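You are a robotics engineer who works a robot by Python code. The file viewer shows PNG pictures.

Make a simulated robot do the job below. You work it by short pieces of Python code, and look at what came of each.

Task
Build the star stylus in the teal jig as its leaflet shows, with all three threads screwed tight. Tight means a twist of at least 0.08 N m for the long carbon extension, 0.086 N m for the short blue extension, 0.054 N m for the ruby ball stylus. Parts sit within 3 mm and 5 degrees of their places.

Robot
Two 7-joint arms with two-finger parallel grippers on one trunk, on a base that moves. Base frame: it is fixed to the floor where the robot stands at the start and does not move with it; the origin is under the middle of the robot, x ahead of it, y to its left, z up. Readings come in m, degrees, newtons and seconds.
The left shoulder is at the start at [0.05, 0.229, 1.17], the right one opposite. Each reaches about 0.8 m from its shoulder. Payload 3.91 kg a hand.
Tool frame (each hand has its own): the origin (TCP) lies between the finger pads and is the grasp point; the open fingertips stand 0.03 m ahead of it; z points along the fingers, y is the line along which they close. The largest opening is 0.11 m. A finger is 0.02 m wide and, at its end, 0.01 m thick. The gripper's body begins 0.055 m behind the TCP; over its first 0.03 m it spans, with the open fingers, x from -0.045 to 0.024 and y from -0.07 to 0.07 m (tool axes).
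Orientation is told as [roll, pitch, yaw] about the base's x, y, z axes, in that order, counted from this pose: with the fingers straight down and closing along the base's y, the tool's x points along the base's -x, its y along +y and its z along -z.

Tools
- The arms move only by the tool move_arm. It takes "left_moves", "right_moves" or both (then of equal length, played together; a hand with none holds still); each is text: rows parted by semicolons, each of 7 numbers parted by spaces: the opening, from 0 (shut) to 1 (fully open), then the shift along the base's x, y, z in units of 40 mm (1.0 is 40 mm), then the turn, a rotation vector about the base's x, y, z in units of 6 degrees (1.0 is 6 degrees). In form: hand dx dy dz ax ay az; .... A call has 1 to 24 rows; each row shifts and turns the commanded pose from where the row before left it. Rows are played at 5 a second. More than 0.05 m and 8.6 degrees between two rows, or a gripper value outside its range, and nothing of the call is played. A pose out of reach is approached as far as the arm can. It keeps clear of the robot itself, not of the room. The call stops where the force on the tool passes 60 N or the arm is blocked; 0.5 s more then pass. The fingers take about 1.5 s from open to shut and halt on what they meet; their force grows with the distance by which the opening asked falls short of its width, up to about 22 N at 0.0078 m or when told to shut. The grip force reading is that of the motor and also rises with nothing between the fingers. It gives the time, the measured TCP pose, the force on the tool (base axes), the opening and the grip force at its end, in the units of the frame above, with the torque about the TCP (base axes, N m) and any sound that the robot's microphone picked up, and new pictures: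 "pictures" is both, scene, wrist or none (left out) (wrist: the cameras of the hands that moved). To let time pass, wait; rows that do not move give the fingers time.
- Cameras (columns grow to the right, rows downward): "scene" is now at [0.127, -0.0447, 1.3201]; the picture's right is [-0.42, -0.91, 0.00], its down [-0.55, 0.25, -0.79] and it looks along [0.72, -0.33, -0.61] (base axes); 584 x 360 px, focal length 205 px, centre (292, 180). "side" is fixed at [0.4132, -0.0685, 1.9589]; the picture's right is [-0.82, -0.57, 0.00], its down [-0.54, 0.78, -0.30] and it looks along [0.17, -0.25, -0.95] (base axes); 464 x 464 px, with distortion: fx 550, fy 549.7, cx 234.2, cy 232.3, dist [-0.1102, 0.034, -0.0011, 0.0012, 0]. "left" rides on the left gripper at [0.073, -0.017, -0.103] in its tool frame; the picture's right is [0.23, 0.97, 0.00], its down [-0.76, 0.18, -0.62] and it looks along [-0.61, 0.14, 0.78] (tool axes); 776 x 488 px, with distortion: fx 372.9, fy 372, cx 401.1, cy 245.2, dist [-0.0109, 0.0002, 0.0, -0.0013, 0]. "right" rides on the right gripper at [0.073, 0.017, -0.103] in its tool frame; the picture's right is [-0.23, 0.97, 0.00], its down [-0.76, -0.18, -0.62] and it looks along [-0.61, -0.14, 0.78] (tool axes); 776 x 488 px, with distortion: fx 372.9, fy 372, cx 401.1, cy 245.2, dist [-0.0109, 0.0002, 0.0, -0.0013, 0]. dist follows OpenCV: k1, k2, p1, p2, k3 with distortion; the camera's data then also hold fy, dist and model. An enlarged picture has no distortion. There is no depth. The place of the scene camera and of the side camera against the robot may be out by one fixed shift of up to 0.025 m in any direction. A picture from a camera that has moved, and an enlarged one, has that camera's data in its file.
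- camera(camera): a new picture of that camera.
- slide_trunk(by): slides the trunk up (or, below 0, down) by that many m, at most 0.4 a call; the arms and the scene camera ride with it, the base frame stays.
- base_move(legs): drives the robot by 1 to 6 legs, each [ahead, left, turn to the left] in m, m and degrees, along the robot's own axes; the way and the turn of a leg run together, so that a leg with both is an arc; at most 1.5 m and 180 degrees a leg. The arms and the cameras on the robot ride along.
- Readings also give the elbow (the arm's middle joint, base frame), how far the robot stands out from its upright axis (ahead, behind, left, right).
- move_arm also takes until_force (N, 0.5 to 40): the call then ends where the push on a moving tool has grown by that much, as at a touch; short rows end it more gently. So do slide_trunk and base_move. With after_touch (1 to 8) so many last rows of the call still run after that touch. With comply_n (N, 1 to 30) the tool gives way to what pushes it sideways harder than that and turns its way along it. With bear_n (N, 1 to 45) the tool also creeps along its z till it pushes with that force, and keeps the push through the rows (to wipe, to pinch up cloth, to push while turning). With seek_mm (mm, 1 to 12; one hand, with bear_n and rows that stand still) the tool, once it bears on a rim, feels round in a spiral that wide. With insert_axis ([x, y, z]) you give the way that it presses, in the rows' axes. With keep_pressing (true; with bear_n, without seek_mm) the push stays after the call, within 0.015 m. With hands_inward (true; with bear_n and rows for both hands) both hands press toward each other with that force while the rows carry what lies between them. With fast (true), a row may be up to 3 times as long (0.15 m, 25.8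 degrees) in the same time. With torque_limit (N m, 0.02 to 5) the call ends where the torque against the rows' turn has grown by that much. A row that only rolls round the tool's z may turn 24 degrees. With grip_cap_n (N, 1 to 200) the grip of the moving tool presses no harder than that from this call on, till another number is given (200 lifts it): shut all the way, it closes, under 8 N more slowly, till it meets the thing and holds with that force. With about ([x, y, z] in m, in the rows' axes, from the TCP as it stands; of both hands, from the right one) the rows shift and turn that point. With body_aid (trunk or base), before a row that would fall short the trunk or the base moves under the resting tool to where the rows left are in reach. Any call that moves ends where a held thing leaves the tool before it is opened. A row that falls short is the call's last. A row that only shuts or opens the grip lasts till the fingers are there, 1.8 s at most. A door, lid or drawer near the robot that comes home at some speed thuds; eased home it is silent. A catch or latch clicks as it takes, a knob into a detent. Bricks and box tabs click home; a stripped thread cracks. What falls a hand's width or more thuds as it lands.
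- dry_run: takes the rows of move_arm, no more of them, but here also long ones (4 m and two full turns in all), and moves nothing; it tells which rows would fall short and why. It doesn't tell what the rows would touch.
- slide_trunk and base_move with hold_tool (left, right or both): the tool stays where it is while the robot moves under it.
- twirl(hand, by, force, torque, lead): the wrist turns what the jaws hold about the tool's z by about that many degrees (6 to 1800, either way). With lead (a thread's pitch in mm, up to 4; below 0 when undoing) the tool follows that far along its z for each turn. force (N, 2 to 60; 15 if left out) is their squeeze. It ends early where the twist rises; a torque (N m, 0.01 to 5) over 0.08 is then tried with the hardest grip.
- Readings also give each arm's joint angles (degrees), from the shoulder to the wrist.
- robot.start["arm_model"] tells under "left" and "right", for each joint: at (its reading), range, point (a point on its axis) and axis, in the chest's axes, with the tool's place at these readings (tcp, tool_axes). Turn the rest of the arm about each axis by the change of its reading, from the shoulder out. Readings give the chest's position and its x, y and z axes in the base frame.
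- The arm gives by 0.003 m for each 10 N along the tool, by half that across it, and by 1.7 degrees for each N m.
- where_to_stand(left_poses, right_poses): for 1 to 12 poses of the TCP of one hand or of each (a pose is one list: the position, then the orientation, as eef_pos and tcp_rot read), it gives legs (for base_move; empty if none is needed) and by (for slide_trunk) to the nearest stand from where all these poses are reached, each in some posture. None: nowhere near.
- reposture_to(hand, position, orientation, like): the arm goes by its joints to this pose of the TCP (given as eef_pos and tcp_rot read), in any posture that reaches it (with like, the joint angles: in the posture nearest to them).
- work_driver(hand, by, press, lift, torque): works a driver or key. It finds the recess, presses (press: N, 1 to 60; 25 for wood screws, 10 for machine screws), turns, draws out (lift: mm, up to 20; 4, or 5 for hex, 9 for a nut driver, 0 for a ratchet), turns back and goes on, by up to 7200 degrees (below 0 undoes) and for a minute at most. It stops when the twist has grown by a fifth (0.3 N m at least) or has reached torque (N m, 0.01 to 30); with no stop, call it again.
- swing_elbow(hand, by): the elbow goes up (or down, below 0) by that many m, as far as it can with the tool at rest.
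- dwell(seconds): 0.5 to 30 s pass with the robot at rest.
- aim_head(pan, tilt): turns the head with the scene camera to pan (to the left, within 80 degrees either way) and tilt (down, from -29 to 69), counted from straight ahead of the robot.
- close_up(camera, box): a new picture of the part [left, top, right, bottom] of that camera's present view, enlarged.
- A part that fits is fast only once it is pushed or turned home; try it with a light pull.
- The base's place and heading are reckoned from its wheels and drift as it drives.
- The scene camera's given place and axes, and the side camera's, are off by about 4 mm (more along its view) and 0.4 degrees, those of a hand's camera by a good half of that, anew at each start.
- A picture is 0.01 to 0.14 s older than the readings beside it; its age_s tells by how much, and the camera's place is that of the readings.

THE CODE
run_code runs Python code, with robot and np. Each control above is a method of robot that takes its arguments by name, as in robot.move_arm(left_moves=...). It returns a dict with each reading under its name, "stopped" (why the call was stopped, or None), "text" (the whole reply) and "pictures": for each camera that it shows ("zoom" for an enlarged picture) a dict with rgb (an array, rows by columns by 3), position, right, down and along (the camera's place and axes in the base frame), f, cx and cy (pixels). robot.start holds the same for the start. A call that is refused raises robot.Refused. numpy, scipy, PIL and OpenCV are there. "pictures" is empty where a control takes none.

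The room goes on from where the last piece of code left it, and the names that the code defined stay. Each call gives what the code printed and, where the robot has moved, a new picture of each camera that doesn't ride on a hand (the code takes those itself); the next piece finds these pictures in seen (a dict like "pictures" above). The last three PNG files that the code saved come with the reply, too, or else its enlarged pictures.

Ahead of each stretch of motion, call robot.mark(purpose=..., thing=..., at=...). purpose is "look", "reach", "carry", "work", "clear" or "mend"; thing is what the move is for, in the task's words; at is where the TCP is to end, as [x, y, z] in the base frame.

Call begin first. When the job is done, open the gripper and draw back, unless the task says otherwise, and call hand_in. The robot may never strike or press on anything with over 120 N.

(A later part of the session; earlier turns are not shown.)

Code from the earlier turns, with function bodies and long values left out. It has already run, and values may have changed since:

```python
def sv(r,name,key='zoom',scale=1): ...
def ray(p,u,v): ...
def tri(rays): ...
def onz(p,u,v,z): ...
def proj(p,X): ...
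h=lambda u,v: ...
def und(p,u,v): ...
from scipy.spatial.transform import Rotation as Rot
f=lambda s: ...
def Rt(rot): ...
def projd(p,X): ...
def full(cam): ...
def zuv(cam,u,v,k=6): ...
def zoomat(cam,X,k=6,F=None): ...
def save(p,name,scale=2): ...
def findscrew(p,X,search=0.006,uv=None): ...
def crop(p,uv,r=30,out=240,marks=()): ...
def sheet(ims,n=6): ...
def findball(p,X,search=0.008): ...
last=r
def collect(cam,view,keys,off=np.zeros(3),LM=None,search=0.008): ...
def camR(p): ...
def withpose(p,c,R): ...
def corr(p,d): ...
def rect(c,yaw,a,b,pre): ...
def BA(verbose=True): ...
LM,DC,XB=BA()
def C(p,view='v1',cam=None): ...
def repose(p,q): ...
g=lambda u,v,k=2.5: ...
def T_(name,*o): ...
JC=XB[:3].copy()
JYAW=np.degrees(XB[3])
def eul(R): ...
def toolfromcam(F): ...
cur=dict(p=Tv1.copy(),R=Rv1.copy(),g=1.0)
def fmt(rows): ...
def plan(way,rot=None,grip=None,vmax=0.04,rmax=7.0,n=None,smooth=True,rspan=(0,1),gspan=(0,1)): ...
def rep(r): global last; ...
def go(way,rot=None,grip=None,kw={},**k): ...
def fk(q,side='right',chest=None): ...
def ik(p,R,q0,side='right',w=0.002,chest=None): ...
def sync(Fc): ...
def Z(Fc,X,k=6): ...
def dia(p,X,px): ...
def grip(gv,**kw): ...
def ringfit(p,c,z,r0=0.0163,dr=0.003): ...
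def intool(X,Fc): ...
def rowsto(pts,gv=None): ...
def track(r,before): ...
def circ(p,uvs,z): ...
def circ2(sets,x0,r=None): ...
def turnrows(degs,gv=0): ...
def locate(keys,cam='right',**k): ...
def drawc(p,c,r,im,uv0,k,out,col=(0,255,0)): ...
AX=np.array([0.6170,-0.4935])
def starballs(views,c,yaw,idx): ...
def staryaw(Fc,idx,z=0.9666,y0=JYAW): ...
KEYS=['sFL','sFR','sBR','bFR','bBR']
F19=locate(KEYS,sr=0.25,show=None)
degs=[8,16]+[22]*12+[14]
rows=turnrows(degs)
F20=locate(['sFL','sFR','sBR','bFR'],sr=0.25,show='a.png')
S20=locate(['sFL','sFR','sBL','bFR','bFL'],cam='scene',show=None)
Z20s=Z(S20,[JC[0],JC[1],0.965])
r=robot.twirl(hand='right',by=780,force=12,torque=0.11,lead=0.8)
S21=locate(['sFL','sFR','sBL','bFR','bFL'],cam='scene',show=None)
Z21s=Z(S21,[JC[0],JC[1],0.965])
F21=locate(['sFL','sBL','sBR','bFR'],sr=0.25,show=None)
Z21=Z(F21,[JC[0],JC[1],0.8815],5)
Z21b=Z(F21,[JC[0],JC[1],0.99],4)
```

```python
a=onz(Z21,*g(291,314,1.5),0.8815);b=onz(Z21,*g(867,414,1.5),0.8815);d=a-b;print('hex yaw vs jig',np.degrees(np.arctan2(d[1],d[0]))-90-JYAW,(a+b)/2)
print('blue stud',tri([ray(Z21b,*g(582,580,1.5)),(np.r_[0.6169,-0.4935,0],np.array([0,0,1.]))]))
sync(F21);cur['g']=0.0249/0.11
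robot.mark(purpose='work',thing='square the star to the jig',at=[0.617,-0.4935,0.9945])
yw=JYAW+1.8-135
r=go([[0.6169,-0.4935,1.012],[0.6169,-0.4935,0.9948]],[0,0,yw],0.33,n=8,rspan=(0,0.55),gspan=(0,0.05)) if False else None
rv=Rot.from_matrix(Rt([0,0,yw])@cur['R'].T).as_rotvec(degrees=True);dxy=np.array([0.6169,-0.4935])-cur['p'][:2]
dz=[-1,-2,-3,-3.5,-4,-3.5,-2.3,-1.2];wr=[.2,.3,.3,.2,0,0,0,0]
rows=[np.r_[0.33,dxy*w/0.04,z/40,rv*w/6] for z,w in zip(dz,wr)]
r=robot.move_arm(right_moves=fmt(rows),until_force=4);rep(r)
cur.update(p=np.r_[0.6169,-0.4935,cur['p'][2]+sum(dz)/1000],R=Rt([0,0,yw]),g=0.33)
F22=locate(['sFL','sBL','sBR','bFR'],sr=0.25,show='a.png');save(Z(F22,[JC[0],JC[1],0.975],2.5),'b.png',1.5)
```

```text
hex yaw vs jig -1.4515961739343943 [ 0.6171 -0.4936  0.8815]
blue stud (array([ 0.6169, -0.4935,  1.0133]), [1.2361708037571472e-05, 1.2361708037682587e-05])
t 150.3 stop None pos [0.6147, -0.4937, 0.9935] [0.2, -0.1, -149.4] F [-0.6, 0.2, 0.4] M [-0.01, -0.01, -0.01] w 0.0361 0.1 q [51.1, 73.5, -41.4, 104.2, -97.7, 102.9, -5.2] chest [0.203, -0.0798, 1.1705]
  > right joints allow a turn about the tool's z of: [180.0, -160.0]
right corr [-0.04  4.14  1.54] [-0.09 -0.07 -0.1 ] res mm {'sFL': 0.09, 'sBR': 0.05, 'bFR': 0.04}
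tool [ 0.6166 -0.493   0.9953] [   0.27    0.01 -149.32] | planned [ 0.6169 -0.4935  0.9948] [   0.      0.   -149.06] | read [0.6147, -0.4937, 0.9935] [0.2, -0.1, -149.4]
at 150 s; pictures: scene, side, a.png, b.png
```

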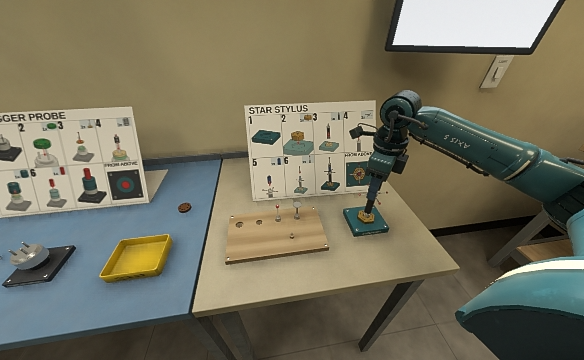

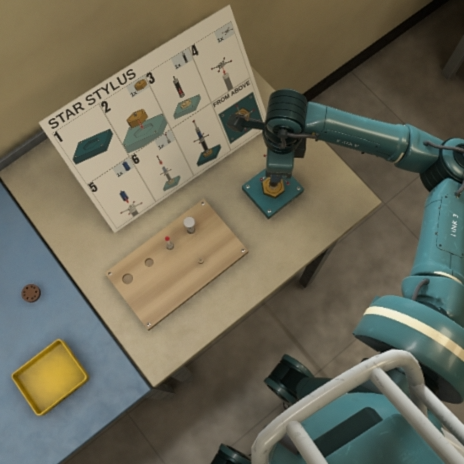

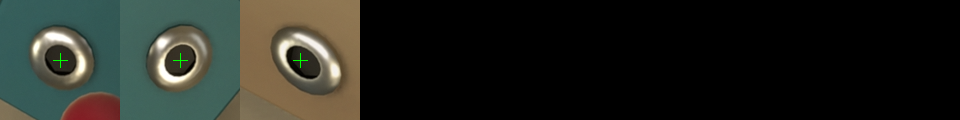

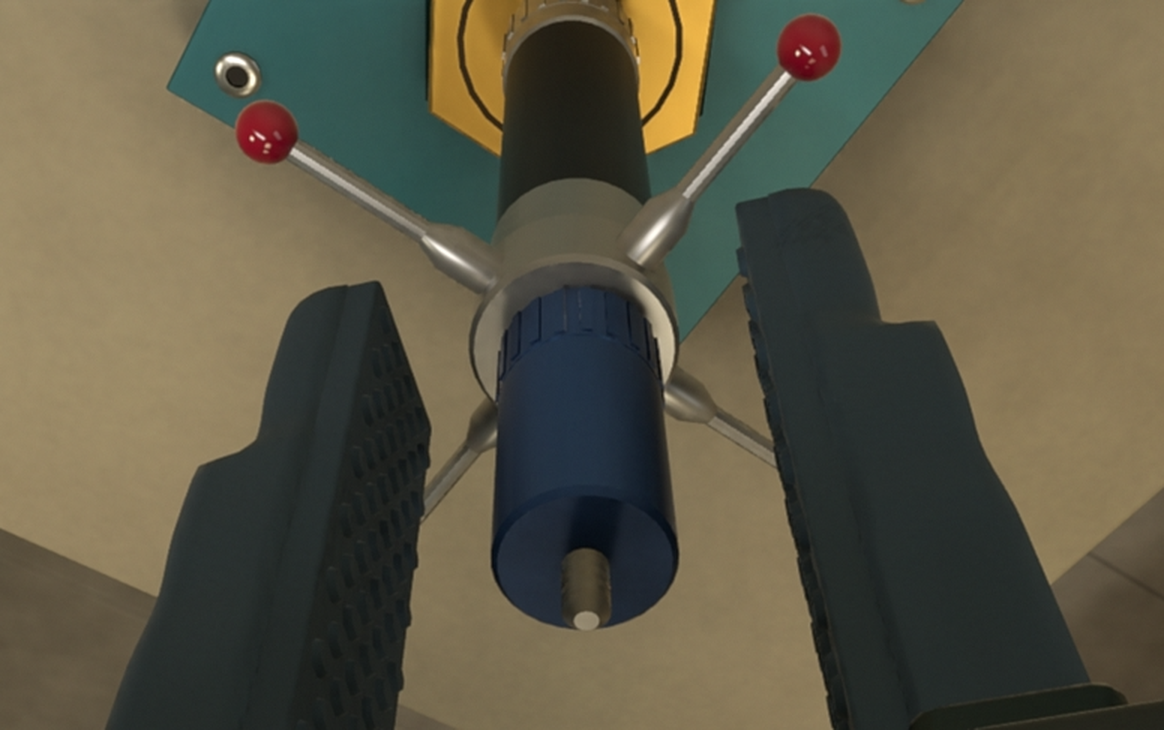

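```python
r=grip(0,grip_cap_n=6)
F23=locate(['sFL','sBL','sBR','bFR'],sr=0.25,show='a.png');save(Z(F23,[JC[0],JC[1],0.975],2.5),'b.png',1.5)
staryaw(F23,[0,1])
```

```text
t 151.4 stop None pos [0.6147, -0.4938, 0.9935] [0.2, -0.1, -149.4] F [-0.5, 0.1, -0.8] M [0.01, 0.0, 0.0] w 0.026 4.4 q [51.1, 73.5, -41.4, 104.2, -97.7, 102.9, -5.2] chest [0.203, -0.0798, 1.1705]
  > right joints allow a turn about the tool's z of: [180.0, -160.0]
right corr [-0.08  4.2   1.51] [-0.09 -0.06 -0.12] res mm {'sFL': 0.08, 'sBR': 0.04, 'bFR': 0.03}
tool [ 0.6165 -0.493   0.9953] [   0.27   -0.01 -149.33] | planned [ 0.6169 -0.4935  0.9948] [   0.      0.   -149.06] | read [0.6147, -0.4938, 0.9935] [0.2, -0.1, -149.4]
right star centre [ 0.6169 -0.4929] arm 36.98 yaw vs jig 1.64
at 151 s; pictures: scene, side, a.png, b.png
```

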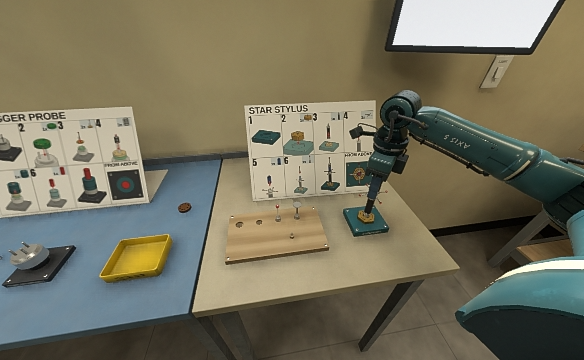

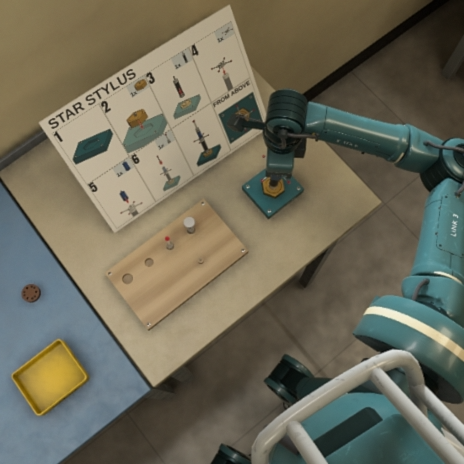

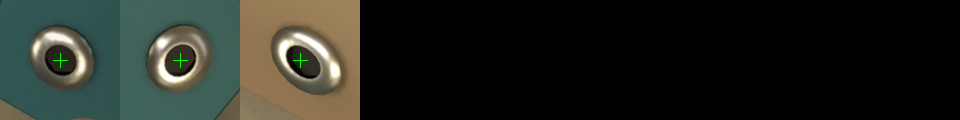

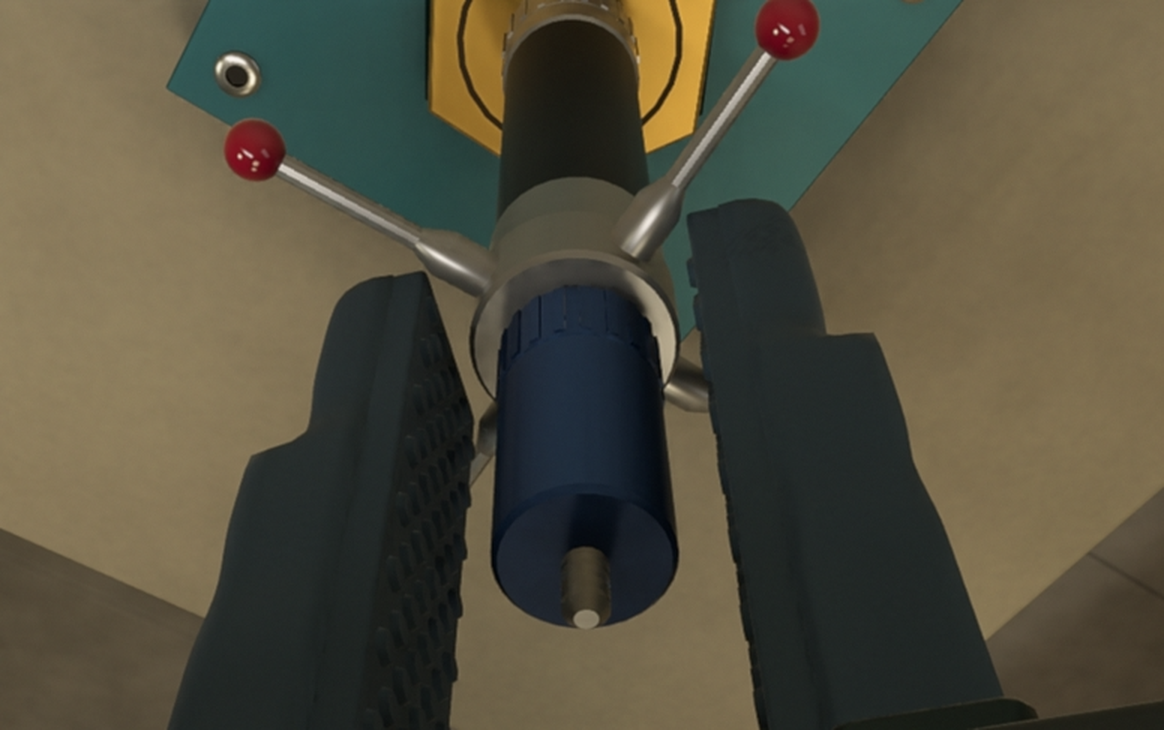

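```python
robot.mark(purpose='work',thing='screw the short blue extension tight',at=[0.617,-0.4935,1.013])
grip(0.31,grip_cap_n=200)
cur['p']=F23['tool'][0].copy()
rows=[np.r_[0.31,0,0,z/40,0,0,0] for z in (3,5)]+[np.r_[0.31,0.0002/.04,-0.0003/.04,6/40,0,0,0],np.r_[0.31,0,0,4/40,0,0,8/6]]+turnrows([-18,-22,-22,-22,-12],0.25)
r=robot.move_arm(right_moves=fmt(rows));rep(r)
F24=locate(['sFL','sFR','sBL','bBR'],sr=0.25,show='a.png');staryaw(F24,[1,2])
print(F24['tool'][0][:2]-[0.6169,-0.4935])
if np.linalg.norm(F24['tool'][0][:2]-[0.6169,-0.4935])<0.001:
    r=robot.twirl(hand='right',by=720,force=12,torque=0.115,lead=0.8);rep(r)
    S25=locate(['sFL','sFR','sBL','bFR','bFL'],cam='scene',show=None);Z25s=Z(S25,[JC[0],JC[1],0.965]);save(Z25s,'c.png',2)
    save(full('right'),'b.png',1.5)
    staryaw(S25,[1,2])
```

```text
t 152.1 stop None pos [0.6147, -0.4938, 0.9935] [0.2, -0.1, -149.4] F [-0.2, 0.2, 0.9] M [-0.01, 0.02, -0.01] w 0.0339 0.0 q [51.1, 73.5, -41.4, 104.2, -97.7, 102.9, -5.2] chest [0.203, -0.0798, 1.1705]
  > right joints allow a turn about the tool's z of: [180.0, -160.0]
t 154.2 stop None pos [0.6164, -0.4949, 1.0114] [0.3, 0.1, -45.3] F [-0.6, -0.8, -0.4] M [0.02, 0.0, 0.03] w 0.0283 0.1 q [54.6, 73.5, -42.3, 103.7, -96.1, 104.9, -109.4] chest [0.203, -0.0798, 1.1705]
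  > right joints allow a turn about the tool's z of: [280.0, -60.0]
right corr [0.29 1.73 0.31] [-0.01  0.05 -0.32] res mm {'sFR': 0.02, 'sBL': 0.03, 'bBR': 0.02}
tool [ 0.6174 -0.4937  1.0131] [  0.31   0.04 -45.42] | planned [ 0.6165 -0.493   0.9953] [   0.      0.   -149.06] | read [0.6164, -0.4949, 1.0114] [0.3, 0.1, -45.3]
right star centre [ 0.6169 -0.4932] arm 37.02 yaw vs jig 1.61
[ 0.0005 -0.0002]
t 176.1 stop the twist at the wrist rose to the torque asked for pos [0.6157, -0.4964, 1.0096] [0.0, 0.3, -162.4] F [0.2, -0.1, 0.5] M [0.01, 0.01, 0.04] w 0.0245 0.0 q [50.9, 72.6, -37.7, 103.9, -97.4, 106.2, 7.7] chest [0.203, -0.0798, 1.1705]
  > fingers rolled: 356.0
  > strokes: 5
  > stopped: the twist at the wrist rose to the torque asked for
scene corr [10.48 -9.34  2.84] [ 0.27  0.33 -0.17] res mm {'sFL': 0.03, 'sFR': 0.02, 'sBL': 0.05, 'bFR': 0.0, 'bFL': 0.01}
scene star centre [ 0.6168 -0.4934] arm 37.01 yaw vs jig 3.77
at 176 s; pictures: scene, side, a.png, c.png, b.png
```

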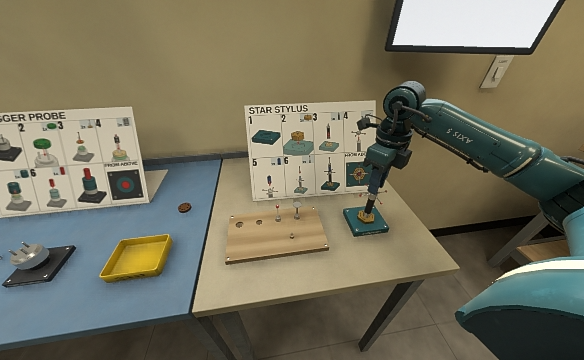

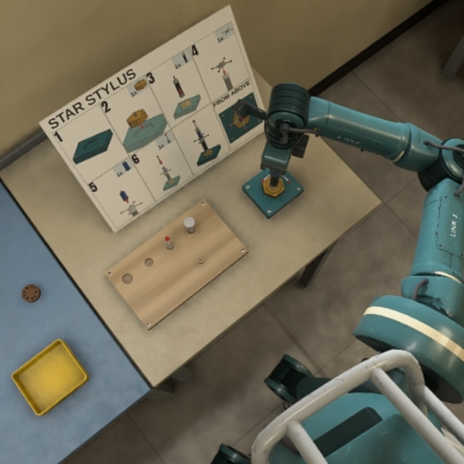

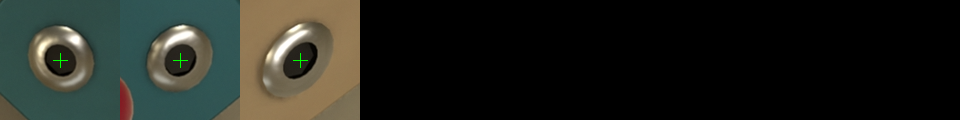

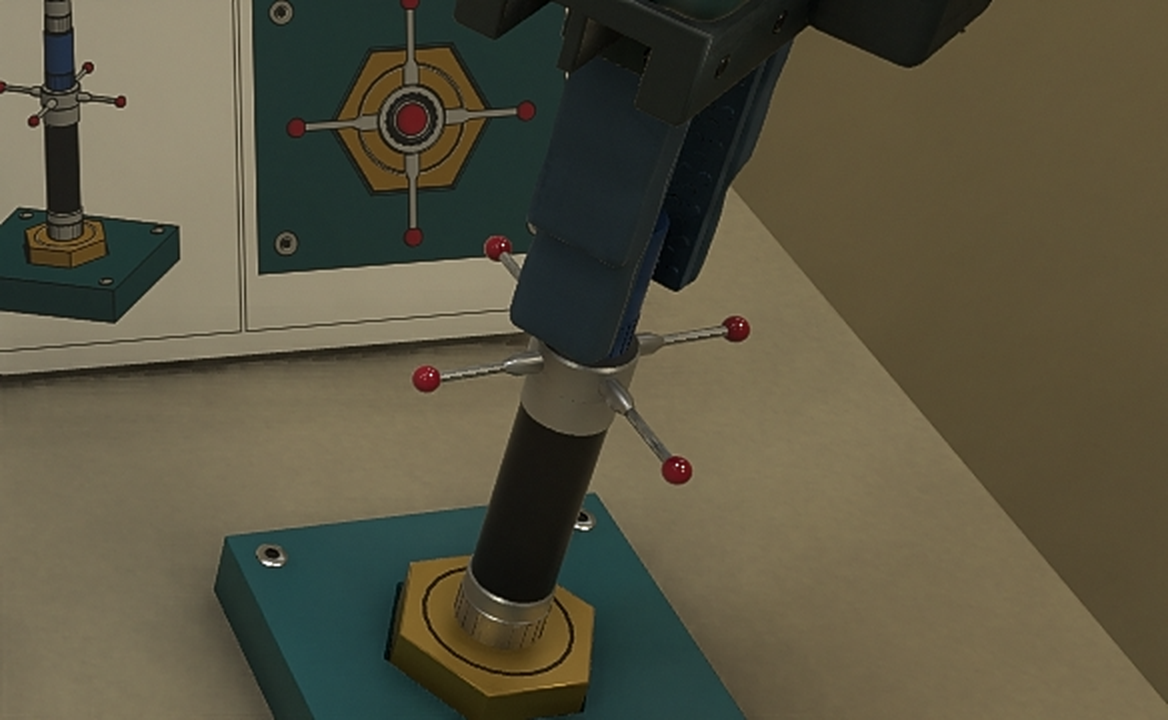

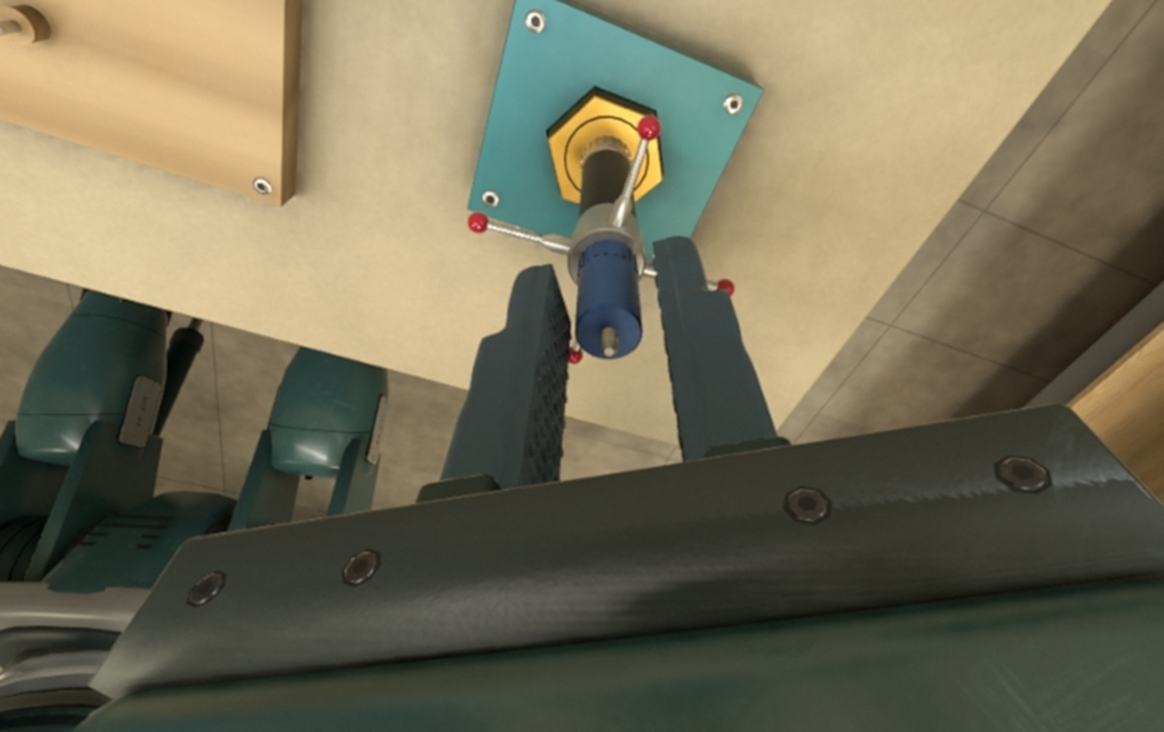

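```python
F25=locate(['sFL','sBL','sBR','bFR'],sr=0.25,show=None)
staryaw(F25,[0,1],y0=JYAW+3.7);staryaw(S25,[0,1,2,3],y0=JYAW+3.7)
Z25=Z(F25,[JC[0],JC[1],0.8815],5);save(Z25,'a.png',1.5)
Z25b=Z(F25,[JC[0],JC[1],0.99],4);save(Z25b,'b.png',1.5)
```

```text
right corr [0.59 3.92 0.39] [ 0.07 -0.03  0.  ] res mm {'sFL': 0.01, 'sBL': 0.03, 'sBR': 0.02, 'bFR': 0.01}
tool [ 0.6166 -0.4942  1.0119] [  -0.05    0.21 -162.47] | planned [ 0.6165 -0.493   0.9953] [   0.      0.   -149.06] | read [0.6157, -0.4964, 1.0096] [0.0, 0.3, -162.4]
right star centre [ 0.6169 -0.4933] arm 37.06 yaw vs jig 3.85
scene star centre [ 0.6168 -0.4935] arm 37.07 yaw vs jig 3.83
at 176 s; pictures: a.png, b.png
```

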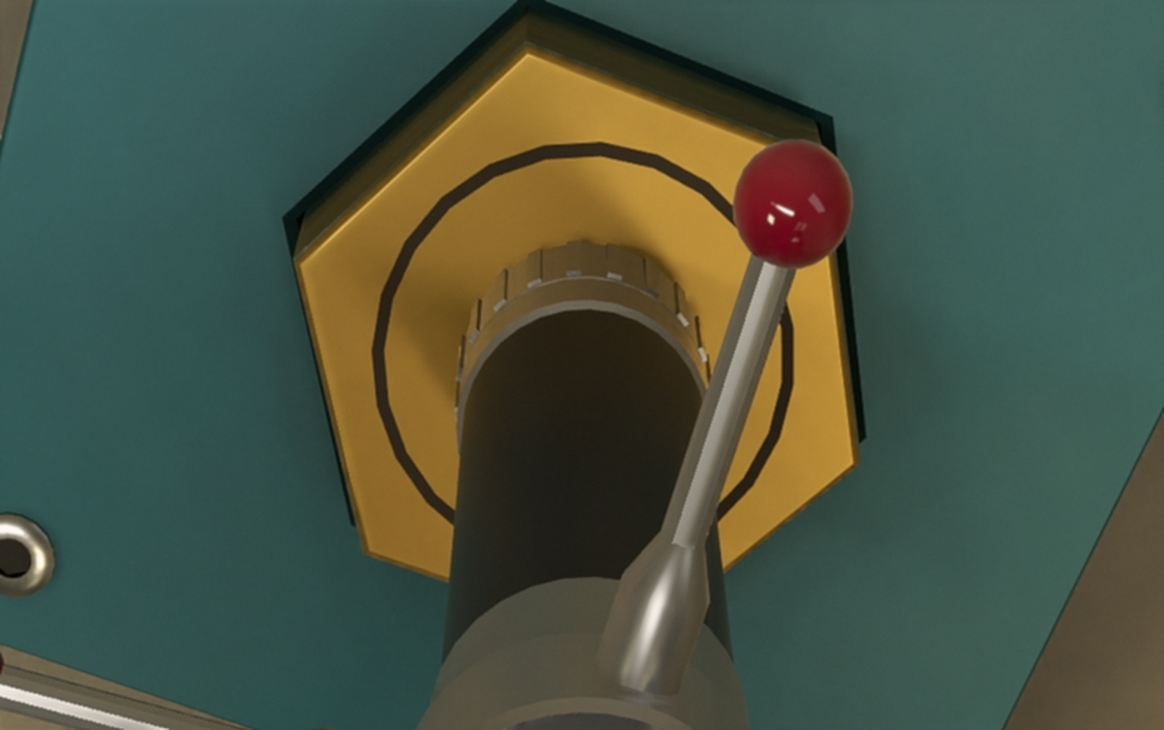

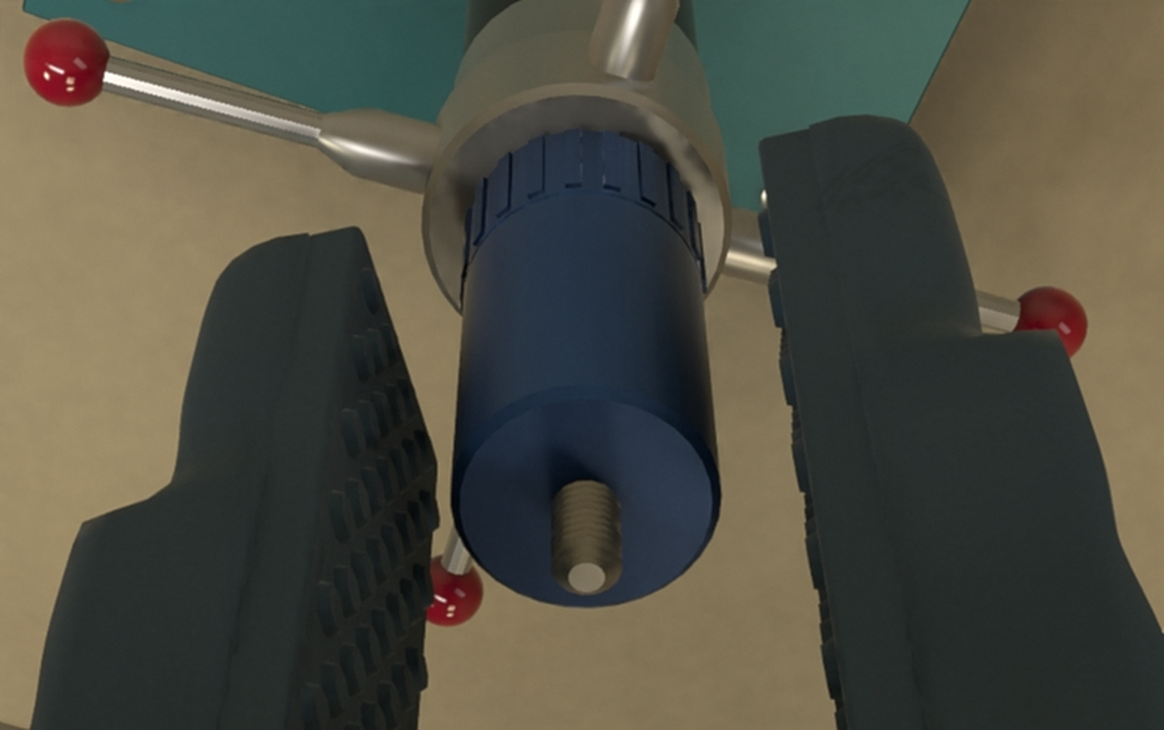

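```python
a=onz(Z25,*g(299,263,1.5),0.8815);b=onz(Z25,*g(854,463,1.5),0.8815);d=a-b;print('hex yaw vs jig',np.degrees(np.arctan2(d[1],d[0]))-90-JYAW,(a+b)/2)
print('blue stud',tri([ray(Z25b,*g(586,578,1.5)),(np.r_[0.6169,-0.4935,0],np.array([0,0,1.]))]))
# knurl phase of the carbon foot before and after
for Zq,uvs in ((Z21,[(552,277),(591,273),(515,293)]),(Z25,[(573,274),(614,276),(533,283)])):
    print([round(np.degrees(np.arctan2(*(onz(Zq,*g(*q,1.5),0.8905)[:2]-[0.6170,-0.4935])[::-1])),1) for q in uvs])
print(last['right_elbow'])
qc=np.array(last['right_joint angles'])
RB=np.array([0.7190,-0.2628])
for q0 in ([75,35,-78,85,-103,92,-139],[95,35,-100,85,-85,85,-139]):
    q,e=ik(np.r_[RB,0.9],Rt([0,0,0]),np.array(q0,float));print(q.round(0),fk(q)[2][3])
```

```text
hex yaw vs jig 0.7502058686060131 [ 0.617  -0.4936  0.8815]
blue stud (array([ 0.6169, -0.4936,  1.0123]), [7.659166014160338e-05, 7.65916601416598e-05])
[np.float64(6.1), np.float64(-11.5), np.float64(24.2)]
[np.float64(8.4), np.float64(-10.0), np.float64(26.9)]
[0.345, -0.5968, 1.1181]
[  72.   36.  -78.   86. -104.   90. -132.] [ 0.505  -0.474   1.0947]
[  89.   36. -103.   86.  -90.   77. -130.] [ 0.5162 -0.4736  1.1597]
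at 176 s; pictures: none, as the robot has not moved
```

```python
sync(F25);cur['g']=0.0245/0.11
way=[[cur['p'][0],cur['p'][1],1.055],[0.620,-0.485,1.085],[0.68,-0.35,1.05],[RB[0],RB[1],1.01],[RB[0],RB[1],0.965],[RB[0],RB[1],0.915]]
kw=dict(rspan=(0.04,0.94),gspan=(0,0.05),n=22)
rows,new,X=plan(way,[0,0,-50],0.30,**kw);print(X,np.abs(np.array(rows)[:,6]).max()*6);d=robot.dry_run(right_moves=fmt(rows))['text'];print(d)
assert d.startswith('every')
robot.mark(purpose='reach',thing='ruby ball stylus',at=[0.719,-0.263,0.9005])
r=go(way,[0,0,-50],0.30,**kw);print(last['right_elbow'])
save(full('right'),'b.png',1.5)
Z26=zuv('right',405,205,3.5);save(Z26,'a.png')
```

```text
[[ 0.6166 -0.4942  1.0119]
 [ 0.6166 -0.4942  1.0142]
 [ 0.6166 -0.4942  1.0209]
 [ 0.6166 -0.4941  1.0321]
 [ 0.6168 -0.4936  1.0477]
 [ 0.6181 -0.4903  1.0676]
 [ 0.6261 -0.4716  1.077 ]
 [ 0.636  -0.4491  1.0745]
 [ 0.6458 -0.427   1.0699]
 [ 0.6555 -0.4051  1.0642]
 [ 0.6652 -0.3833  1.058 ]
 [ 0.6748 -0.3616  1.0513]
 [ 0.6844 -0.3402  1.0438]
 [ 0.6939 -0.319   1.0355]
 [ 0.7032 -0.2982  1.0261]
 [ 0.7119 -0.2787  1.0138]
 [ 0.7184 -0.2642  0.9955]
 [ 0.719  -0.2628  0.971 ]
 [ 0.719  -0.2628  0.9508]
 [ 0.719  -0.2628  0.9352]
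 [ 0.719  -0.2628  0.924 ]
 [ 0.719  -0.2628  0.9172]
 [ 0.719  -0.2628  0.915 ]] 7.553235084664683
every row is in reach
t 180.8 stop None pos [0.7171, -0.2644, 0.9116] [-0.1, 0.2, -49.9] F [0.6, -1.4, 0.4] M [-0.01, 0.0, 0.01] w 0.0332 0.0 q [74.0, 36.5, -78.7, 86.4, -102.6, 90.8, -81.3] chest [0.203, -0.0798, 1.1707]
  > right joints allow a turn about the tool's z of: [260.0, -90.0]
[0.5074, -0.4774, 1.1039]
at 181 s; pictures: scene, side, b.png, a.png
```

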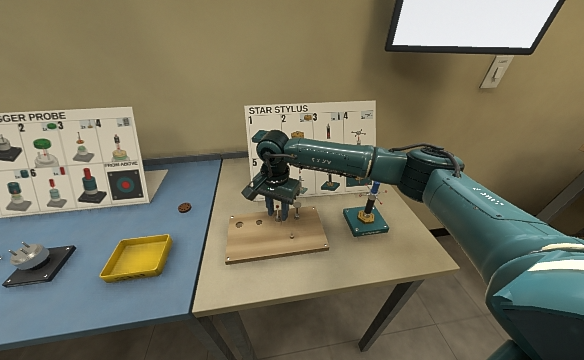

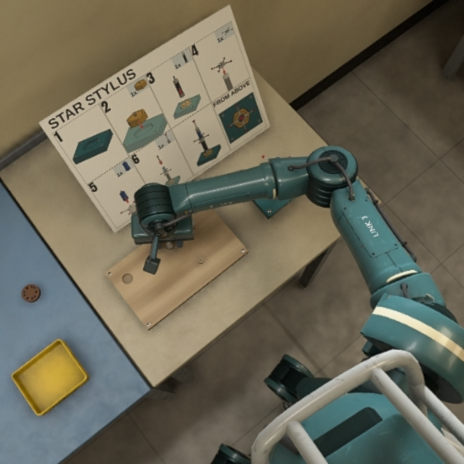

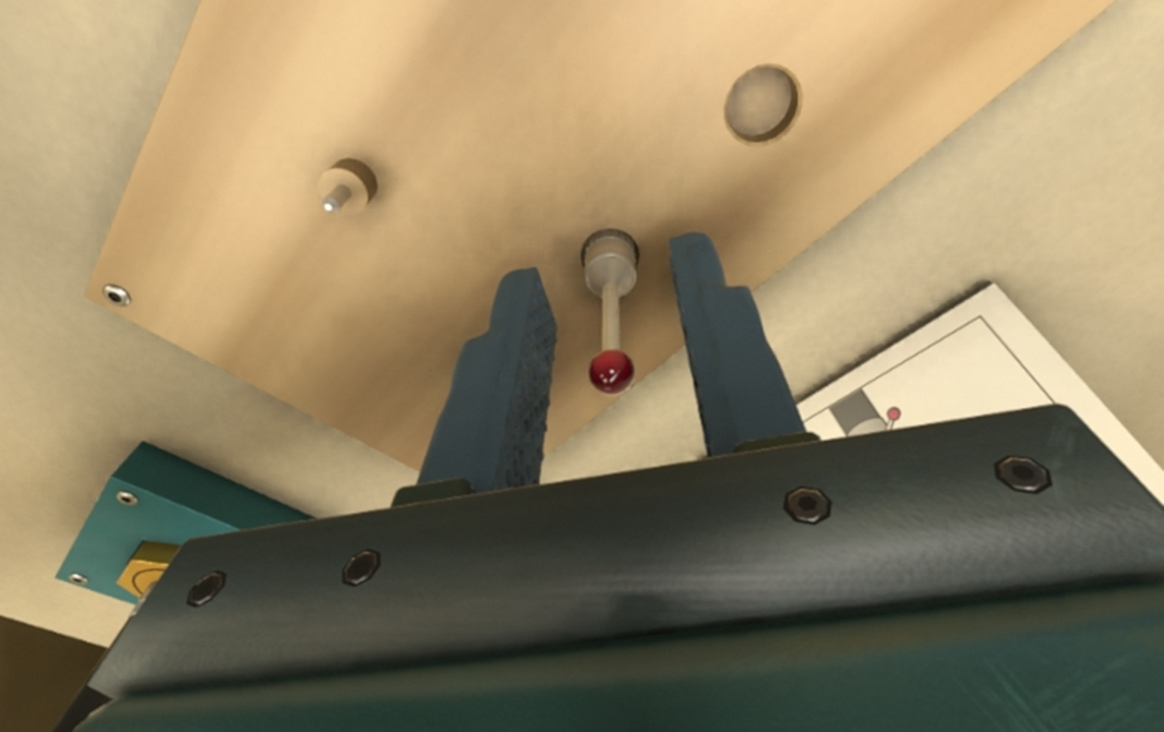

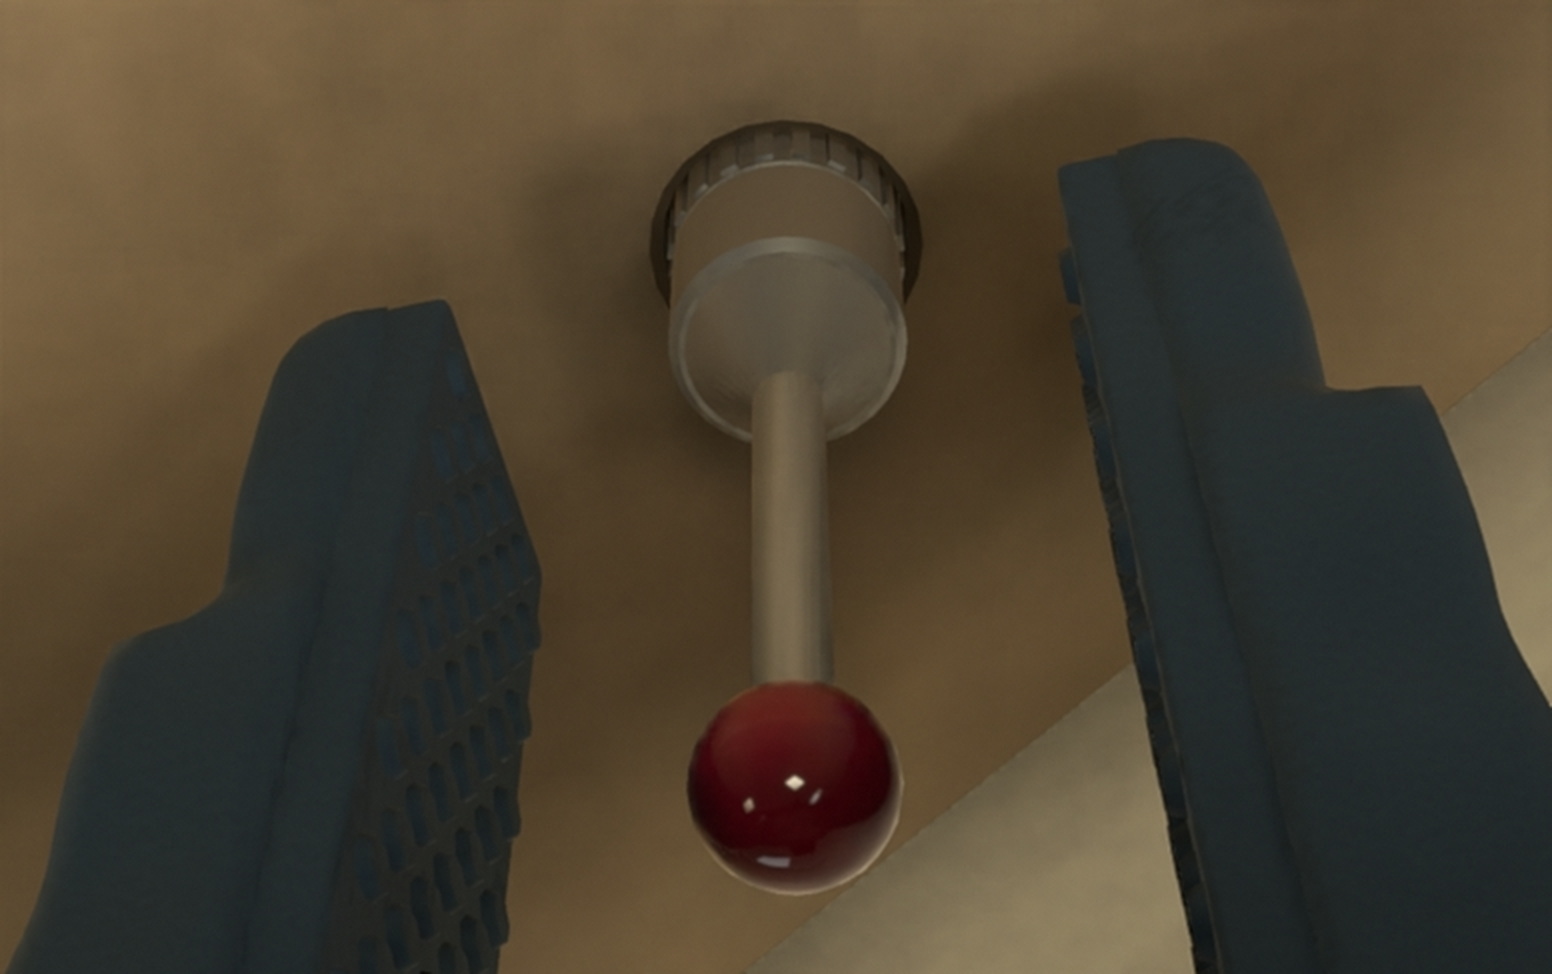

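```python
F26=locate(['bFR','sFL','sFR'],extra=[(LM['ruby'],Z26,h(795,788))],sr=0.25,show='a.png')
c=circ(repose(Z26,F26),[h(*q) for q in [(788,237),(668,340),(908,340),(751,442),(828,441),(700,410),(878,410)]],0.8793);print(c)
assert np.linalg.norm(F26['tool'][0]-cur['p'])<0.003
cur['p']=F26['tool'][0].copy()
tx=cur['p'][:2]+0.8*(c[0][:2]-cur['p'][:2])
go([[*tx,0.9008]],n=4)
F27=locate(['bFR','sFL','sFR'],sr=0.25,show=None)
print(intool(c[0],F27))
if np.abs(intool(c[0],F27)[:2]).max()<0.0009:
    r=grip(0)
    Z27=zuv('right',405,220,3.5);save(Z27,'b.png',1.5)
```

```text
right corr [-1.36  1.41  0.26] [ 0.03  0.04 -0.03] res mm {'bFR': 0.02, 'sFL': 0.03, 'sFR': 0.01, 'x': 0.01}
tool [ 0.7189 -0.263   0.915 ] [  0.     0.19 -50.05] | planned [ 0.719  -0.2628  0.915 ] [  0.   0. -50.] | read [0.7171, -0.2644, 0.9116] [-0.1, 0.2, -49.9]
(array([ 0.7194, -0.2635,  0.8793]), np.float64(14.19), np.float64(0.11))
t 182.1 stop None pos [0.7176, -0.2633, 0.8982] [-0.1, 0.3, -50.1] F [-1.1, 0.2, -0.9] M [0.01, -0.01, 0.0] w 0.0332 0.1 q [72.7, 36.3, -79.3, 85.8, -103.5, 89.3, -81.5] chest [0.203, -0.0798, 1.1707]
  > right joints allow a turn about the tool's z of: [270.0, -90.0]
right corr [-1.23  0.6   1.59] [ 0.04  0.06 -0.05] res mm {'bFR': 0.01, 'sFL': 0.02, 'sFR': 0.01}
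tool [ 0.7189 -0.263   0.9007] [ -0.04   0.31 -50.12] | planned [ 0.7193 -0.2634  0.9008] [  0.   0. -50.] | read [0.7176, -0.2633, 0.8982] [-0.1, 0.3, -50.1]
[-0.0008  0.0002  0.0214]
t 182.8 stop None pos [0.7175, -0.2632, 0.8982] [-0.1, 0.3, -50.1] F [-0.5, 0.0, -0.4] M [0.02, 0.03, 0.04] w 0.0131 22.3 q [72.7, 36.3, -79.3, 85.8, -103.5, 89.3, -81.5] chest [0.203, -0.0798, 1.1707]
  > right joints allow a turn about the tool's z of: [270.0, -90.0]
at 183 s; pictures: scene, side, a.png, b.png
```

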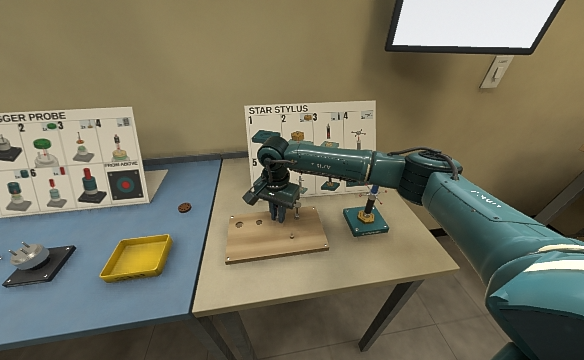

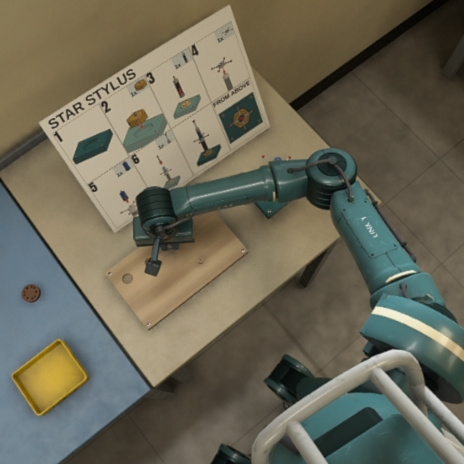

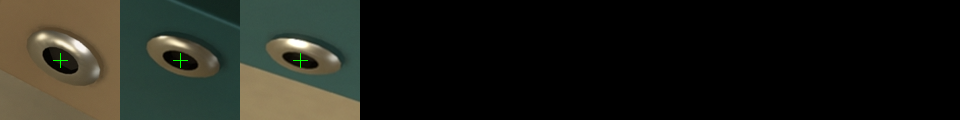

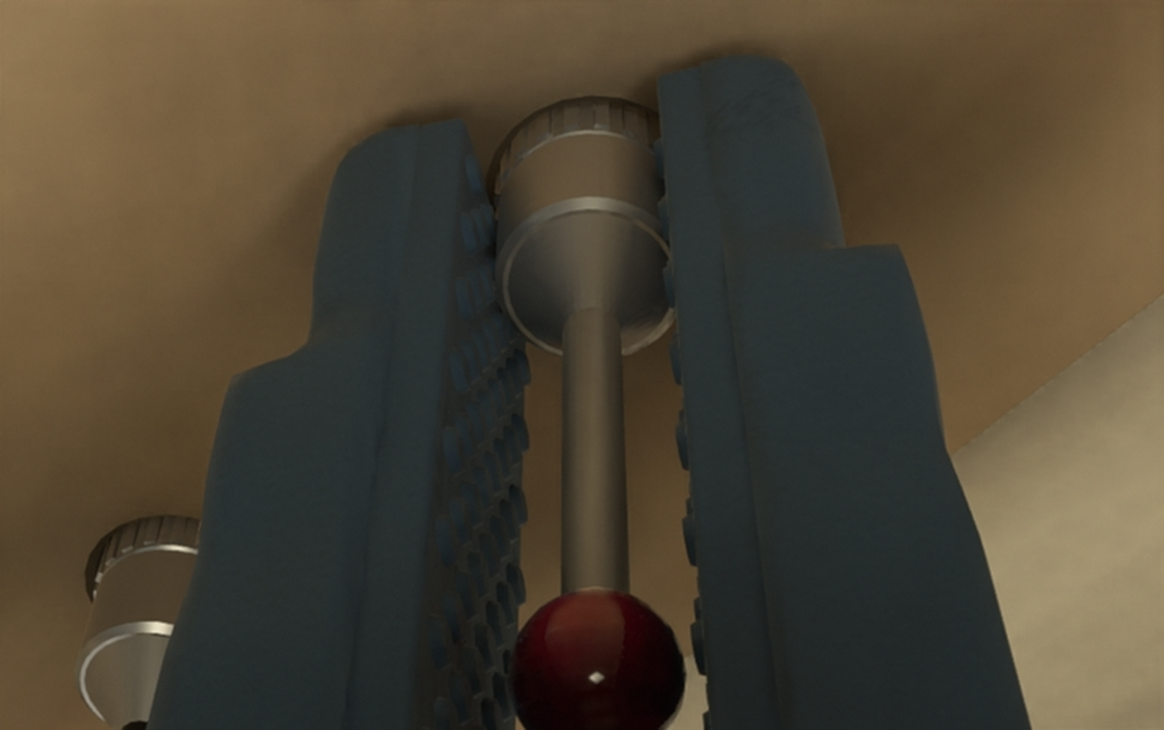

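```python
robot.mark(purpose='carry',thing='ruby ball stylus onto the short blue extension',at=[0.617,-0.4935,1.048])
cur['p']=F27['tool'][0].copy()
way=[[cur['p'][0],cur['p'][1],1.0],[0.67,-0.32,1.07],[0.6163,AX[1],1.098],[0.6163,AX[1],1.072],[0.6163,AX[1],1.0575]]
kw=dict(rspan=(0.15,0.85),vmax=0.033)
rows,new,X=plan(way,[0,0,8],**kw);print(X);d=robot.dry_run(right_moves=fmt(rows))['text'];print(d)
assert d.startswith('every')
r=go(way,[0,0,8],**kw)
F28=locate(KEYS,sr=0.25,show=None);save(F28,'a.png',1.5)
S28=locate(['sFL','sFR','sBL','bFR','bFL'],cam='scene',show=None);Z28s=Z(S28,[JC[0],JC[1],1.005]);save(Z28s,'c.png',2.5)
Z28=Z(F28,[JC[0],JC[1],1.045],3);save(Z28,'b.png')
staryaw(S28,[1,2,3],y0=JYAW+3.7)
```

```text
[[ 0.7189 -0.263   0.9007]
 [ 0.7189 -0.263   0.9044]
 [ 0.7189 -0.263   0.9156]
 [ 0.7189 -0.2631  0.9342]
 [ 0.7182 -0.2638  0.9603]
 [ 0.7141 -0.2686  0.9912]
 [ 0.7041 -0.2803  1.0187]
 [ 0.6899 -0.2972  1.0413]
 [ 0.6762 -0.3203  1.0579]
 [ 0.6641 -0.3471  1.0696]
 [ 0.6534 -0.3756  1.0779]
 [ 0.6436 -0.4052  1.0837]
 [ 0.6344 -0.4351  1.0882]
 [ 0.625  -0.4652  1.091 ]
 [ 0.6174 -0.4899  1.0892]
 [ 0.6163 -0.4935  1.0724]
 [ 0.6163 -0.4935  1.0612]
 [ 0.6163 -0.4935  1.0575]]
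every row is in reach
t 186.5 stop None pos [0.6151, -0.4968, 1.0549] [0.1, 0.2, 7.9] F [0.9, 0.0, -0.1] M [-0.01, 0.01, 0.02] w 0.0131 22.0 q [85.6, 76.5, -71.3, 102.2, -87.7, 104.5, -162.0] chest [0.2031, -0.0795, 1.1703]
  > right joints allow a turn about the tool's z of: [330.0, -10.0]
right corr [-0.69  0.52 -1.55] [-0.06 -0.08 -0.11] res mm {'sFL': 0.04, 'sFR': 0.05, 'sBR': 0.36, 'bFR': 0.04, 'bBR': 0.11}
tool [ 0.6158 -0.4951  1.0563] [0.11 0.23 7.93] | planned [ 0.6163 -0.4935  1.0575] [0. 0. 8.] | read [0.6151, -0.4968, 1.0549] [0.1, 0.2, 7.9]
scene corr [10.49 -9.47  2.9 ] [ 0.27  0.33 -0.16] res mm {'sFL': 0.03, 'sFR': 0.06, 'sBL': 0.06, 'bFR': 0.01, 'bFL': 0.02}
scene star centre [ 0.6168 -0.4934] arm 37.03 yaw vs jig 3.69
at 187 s; pictures: scene, side, a.png, c.png, b.png
```

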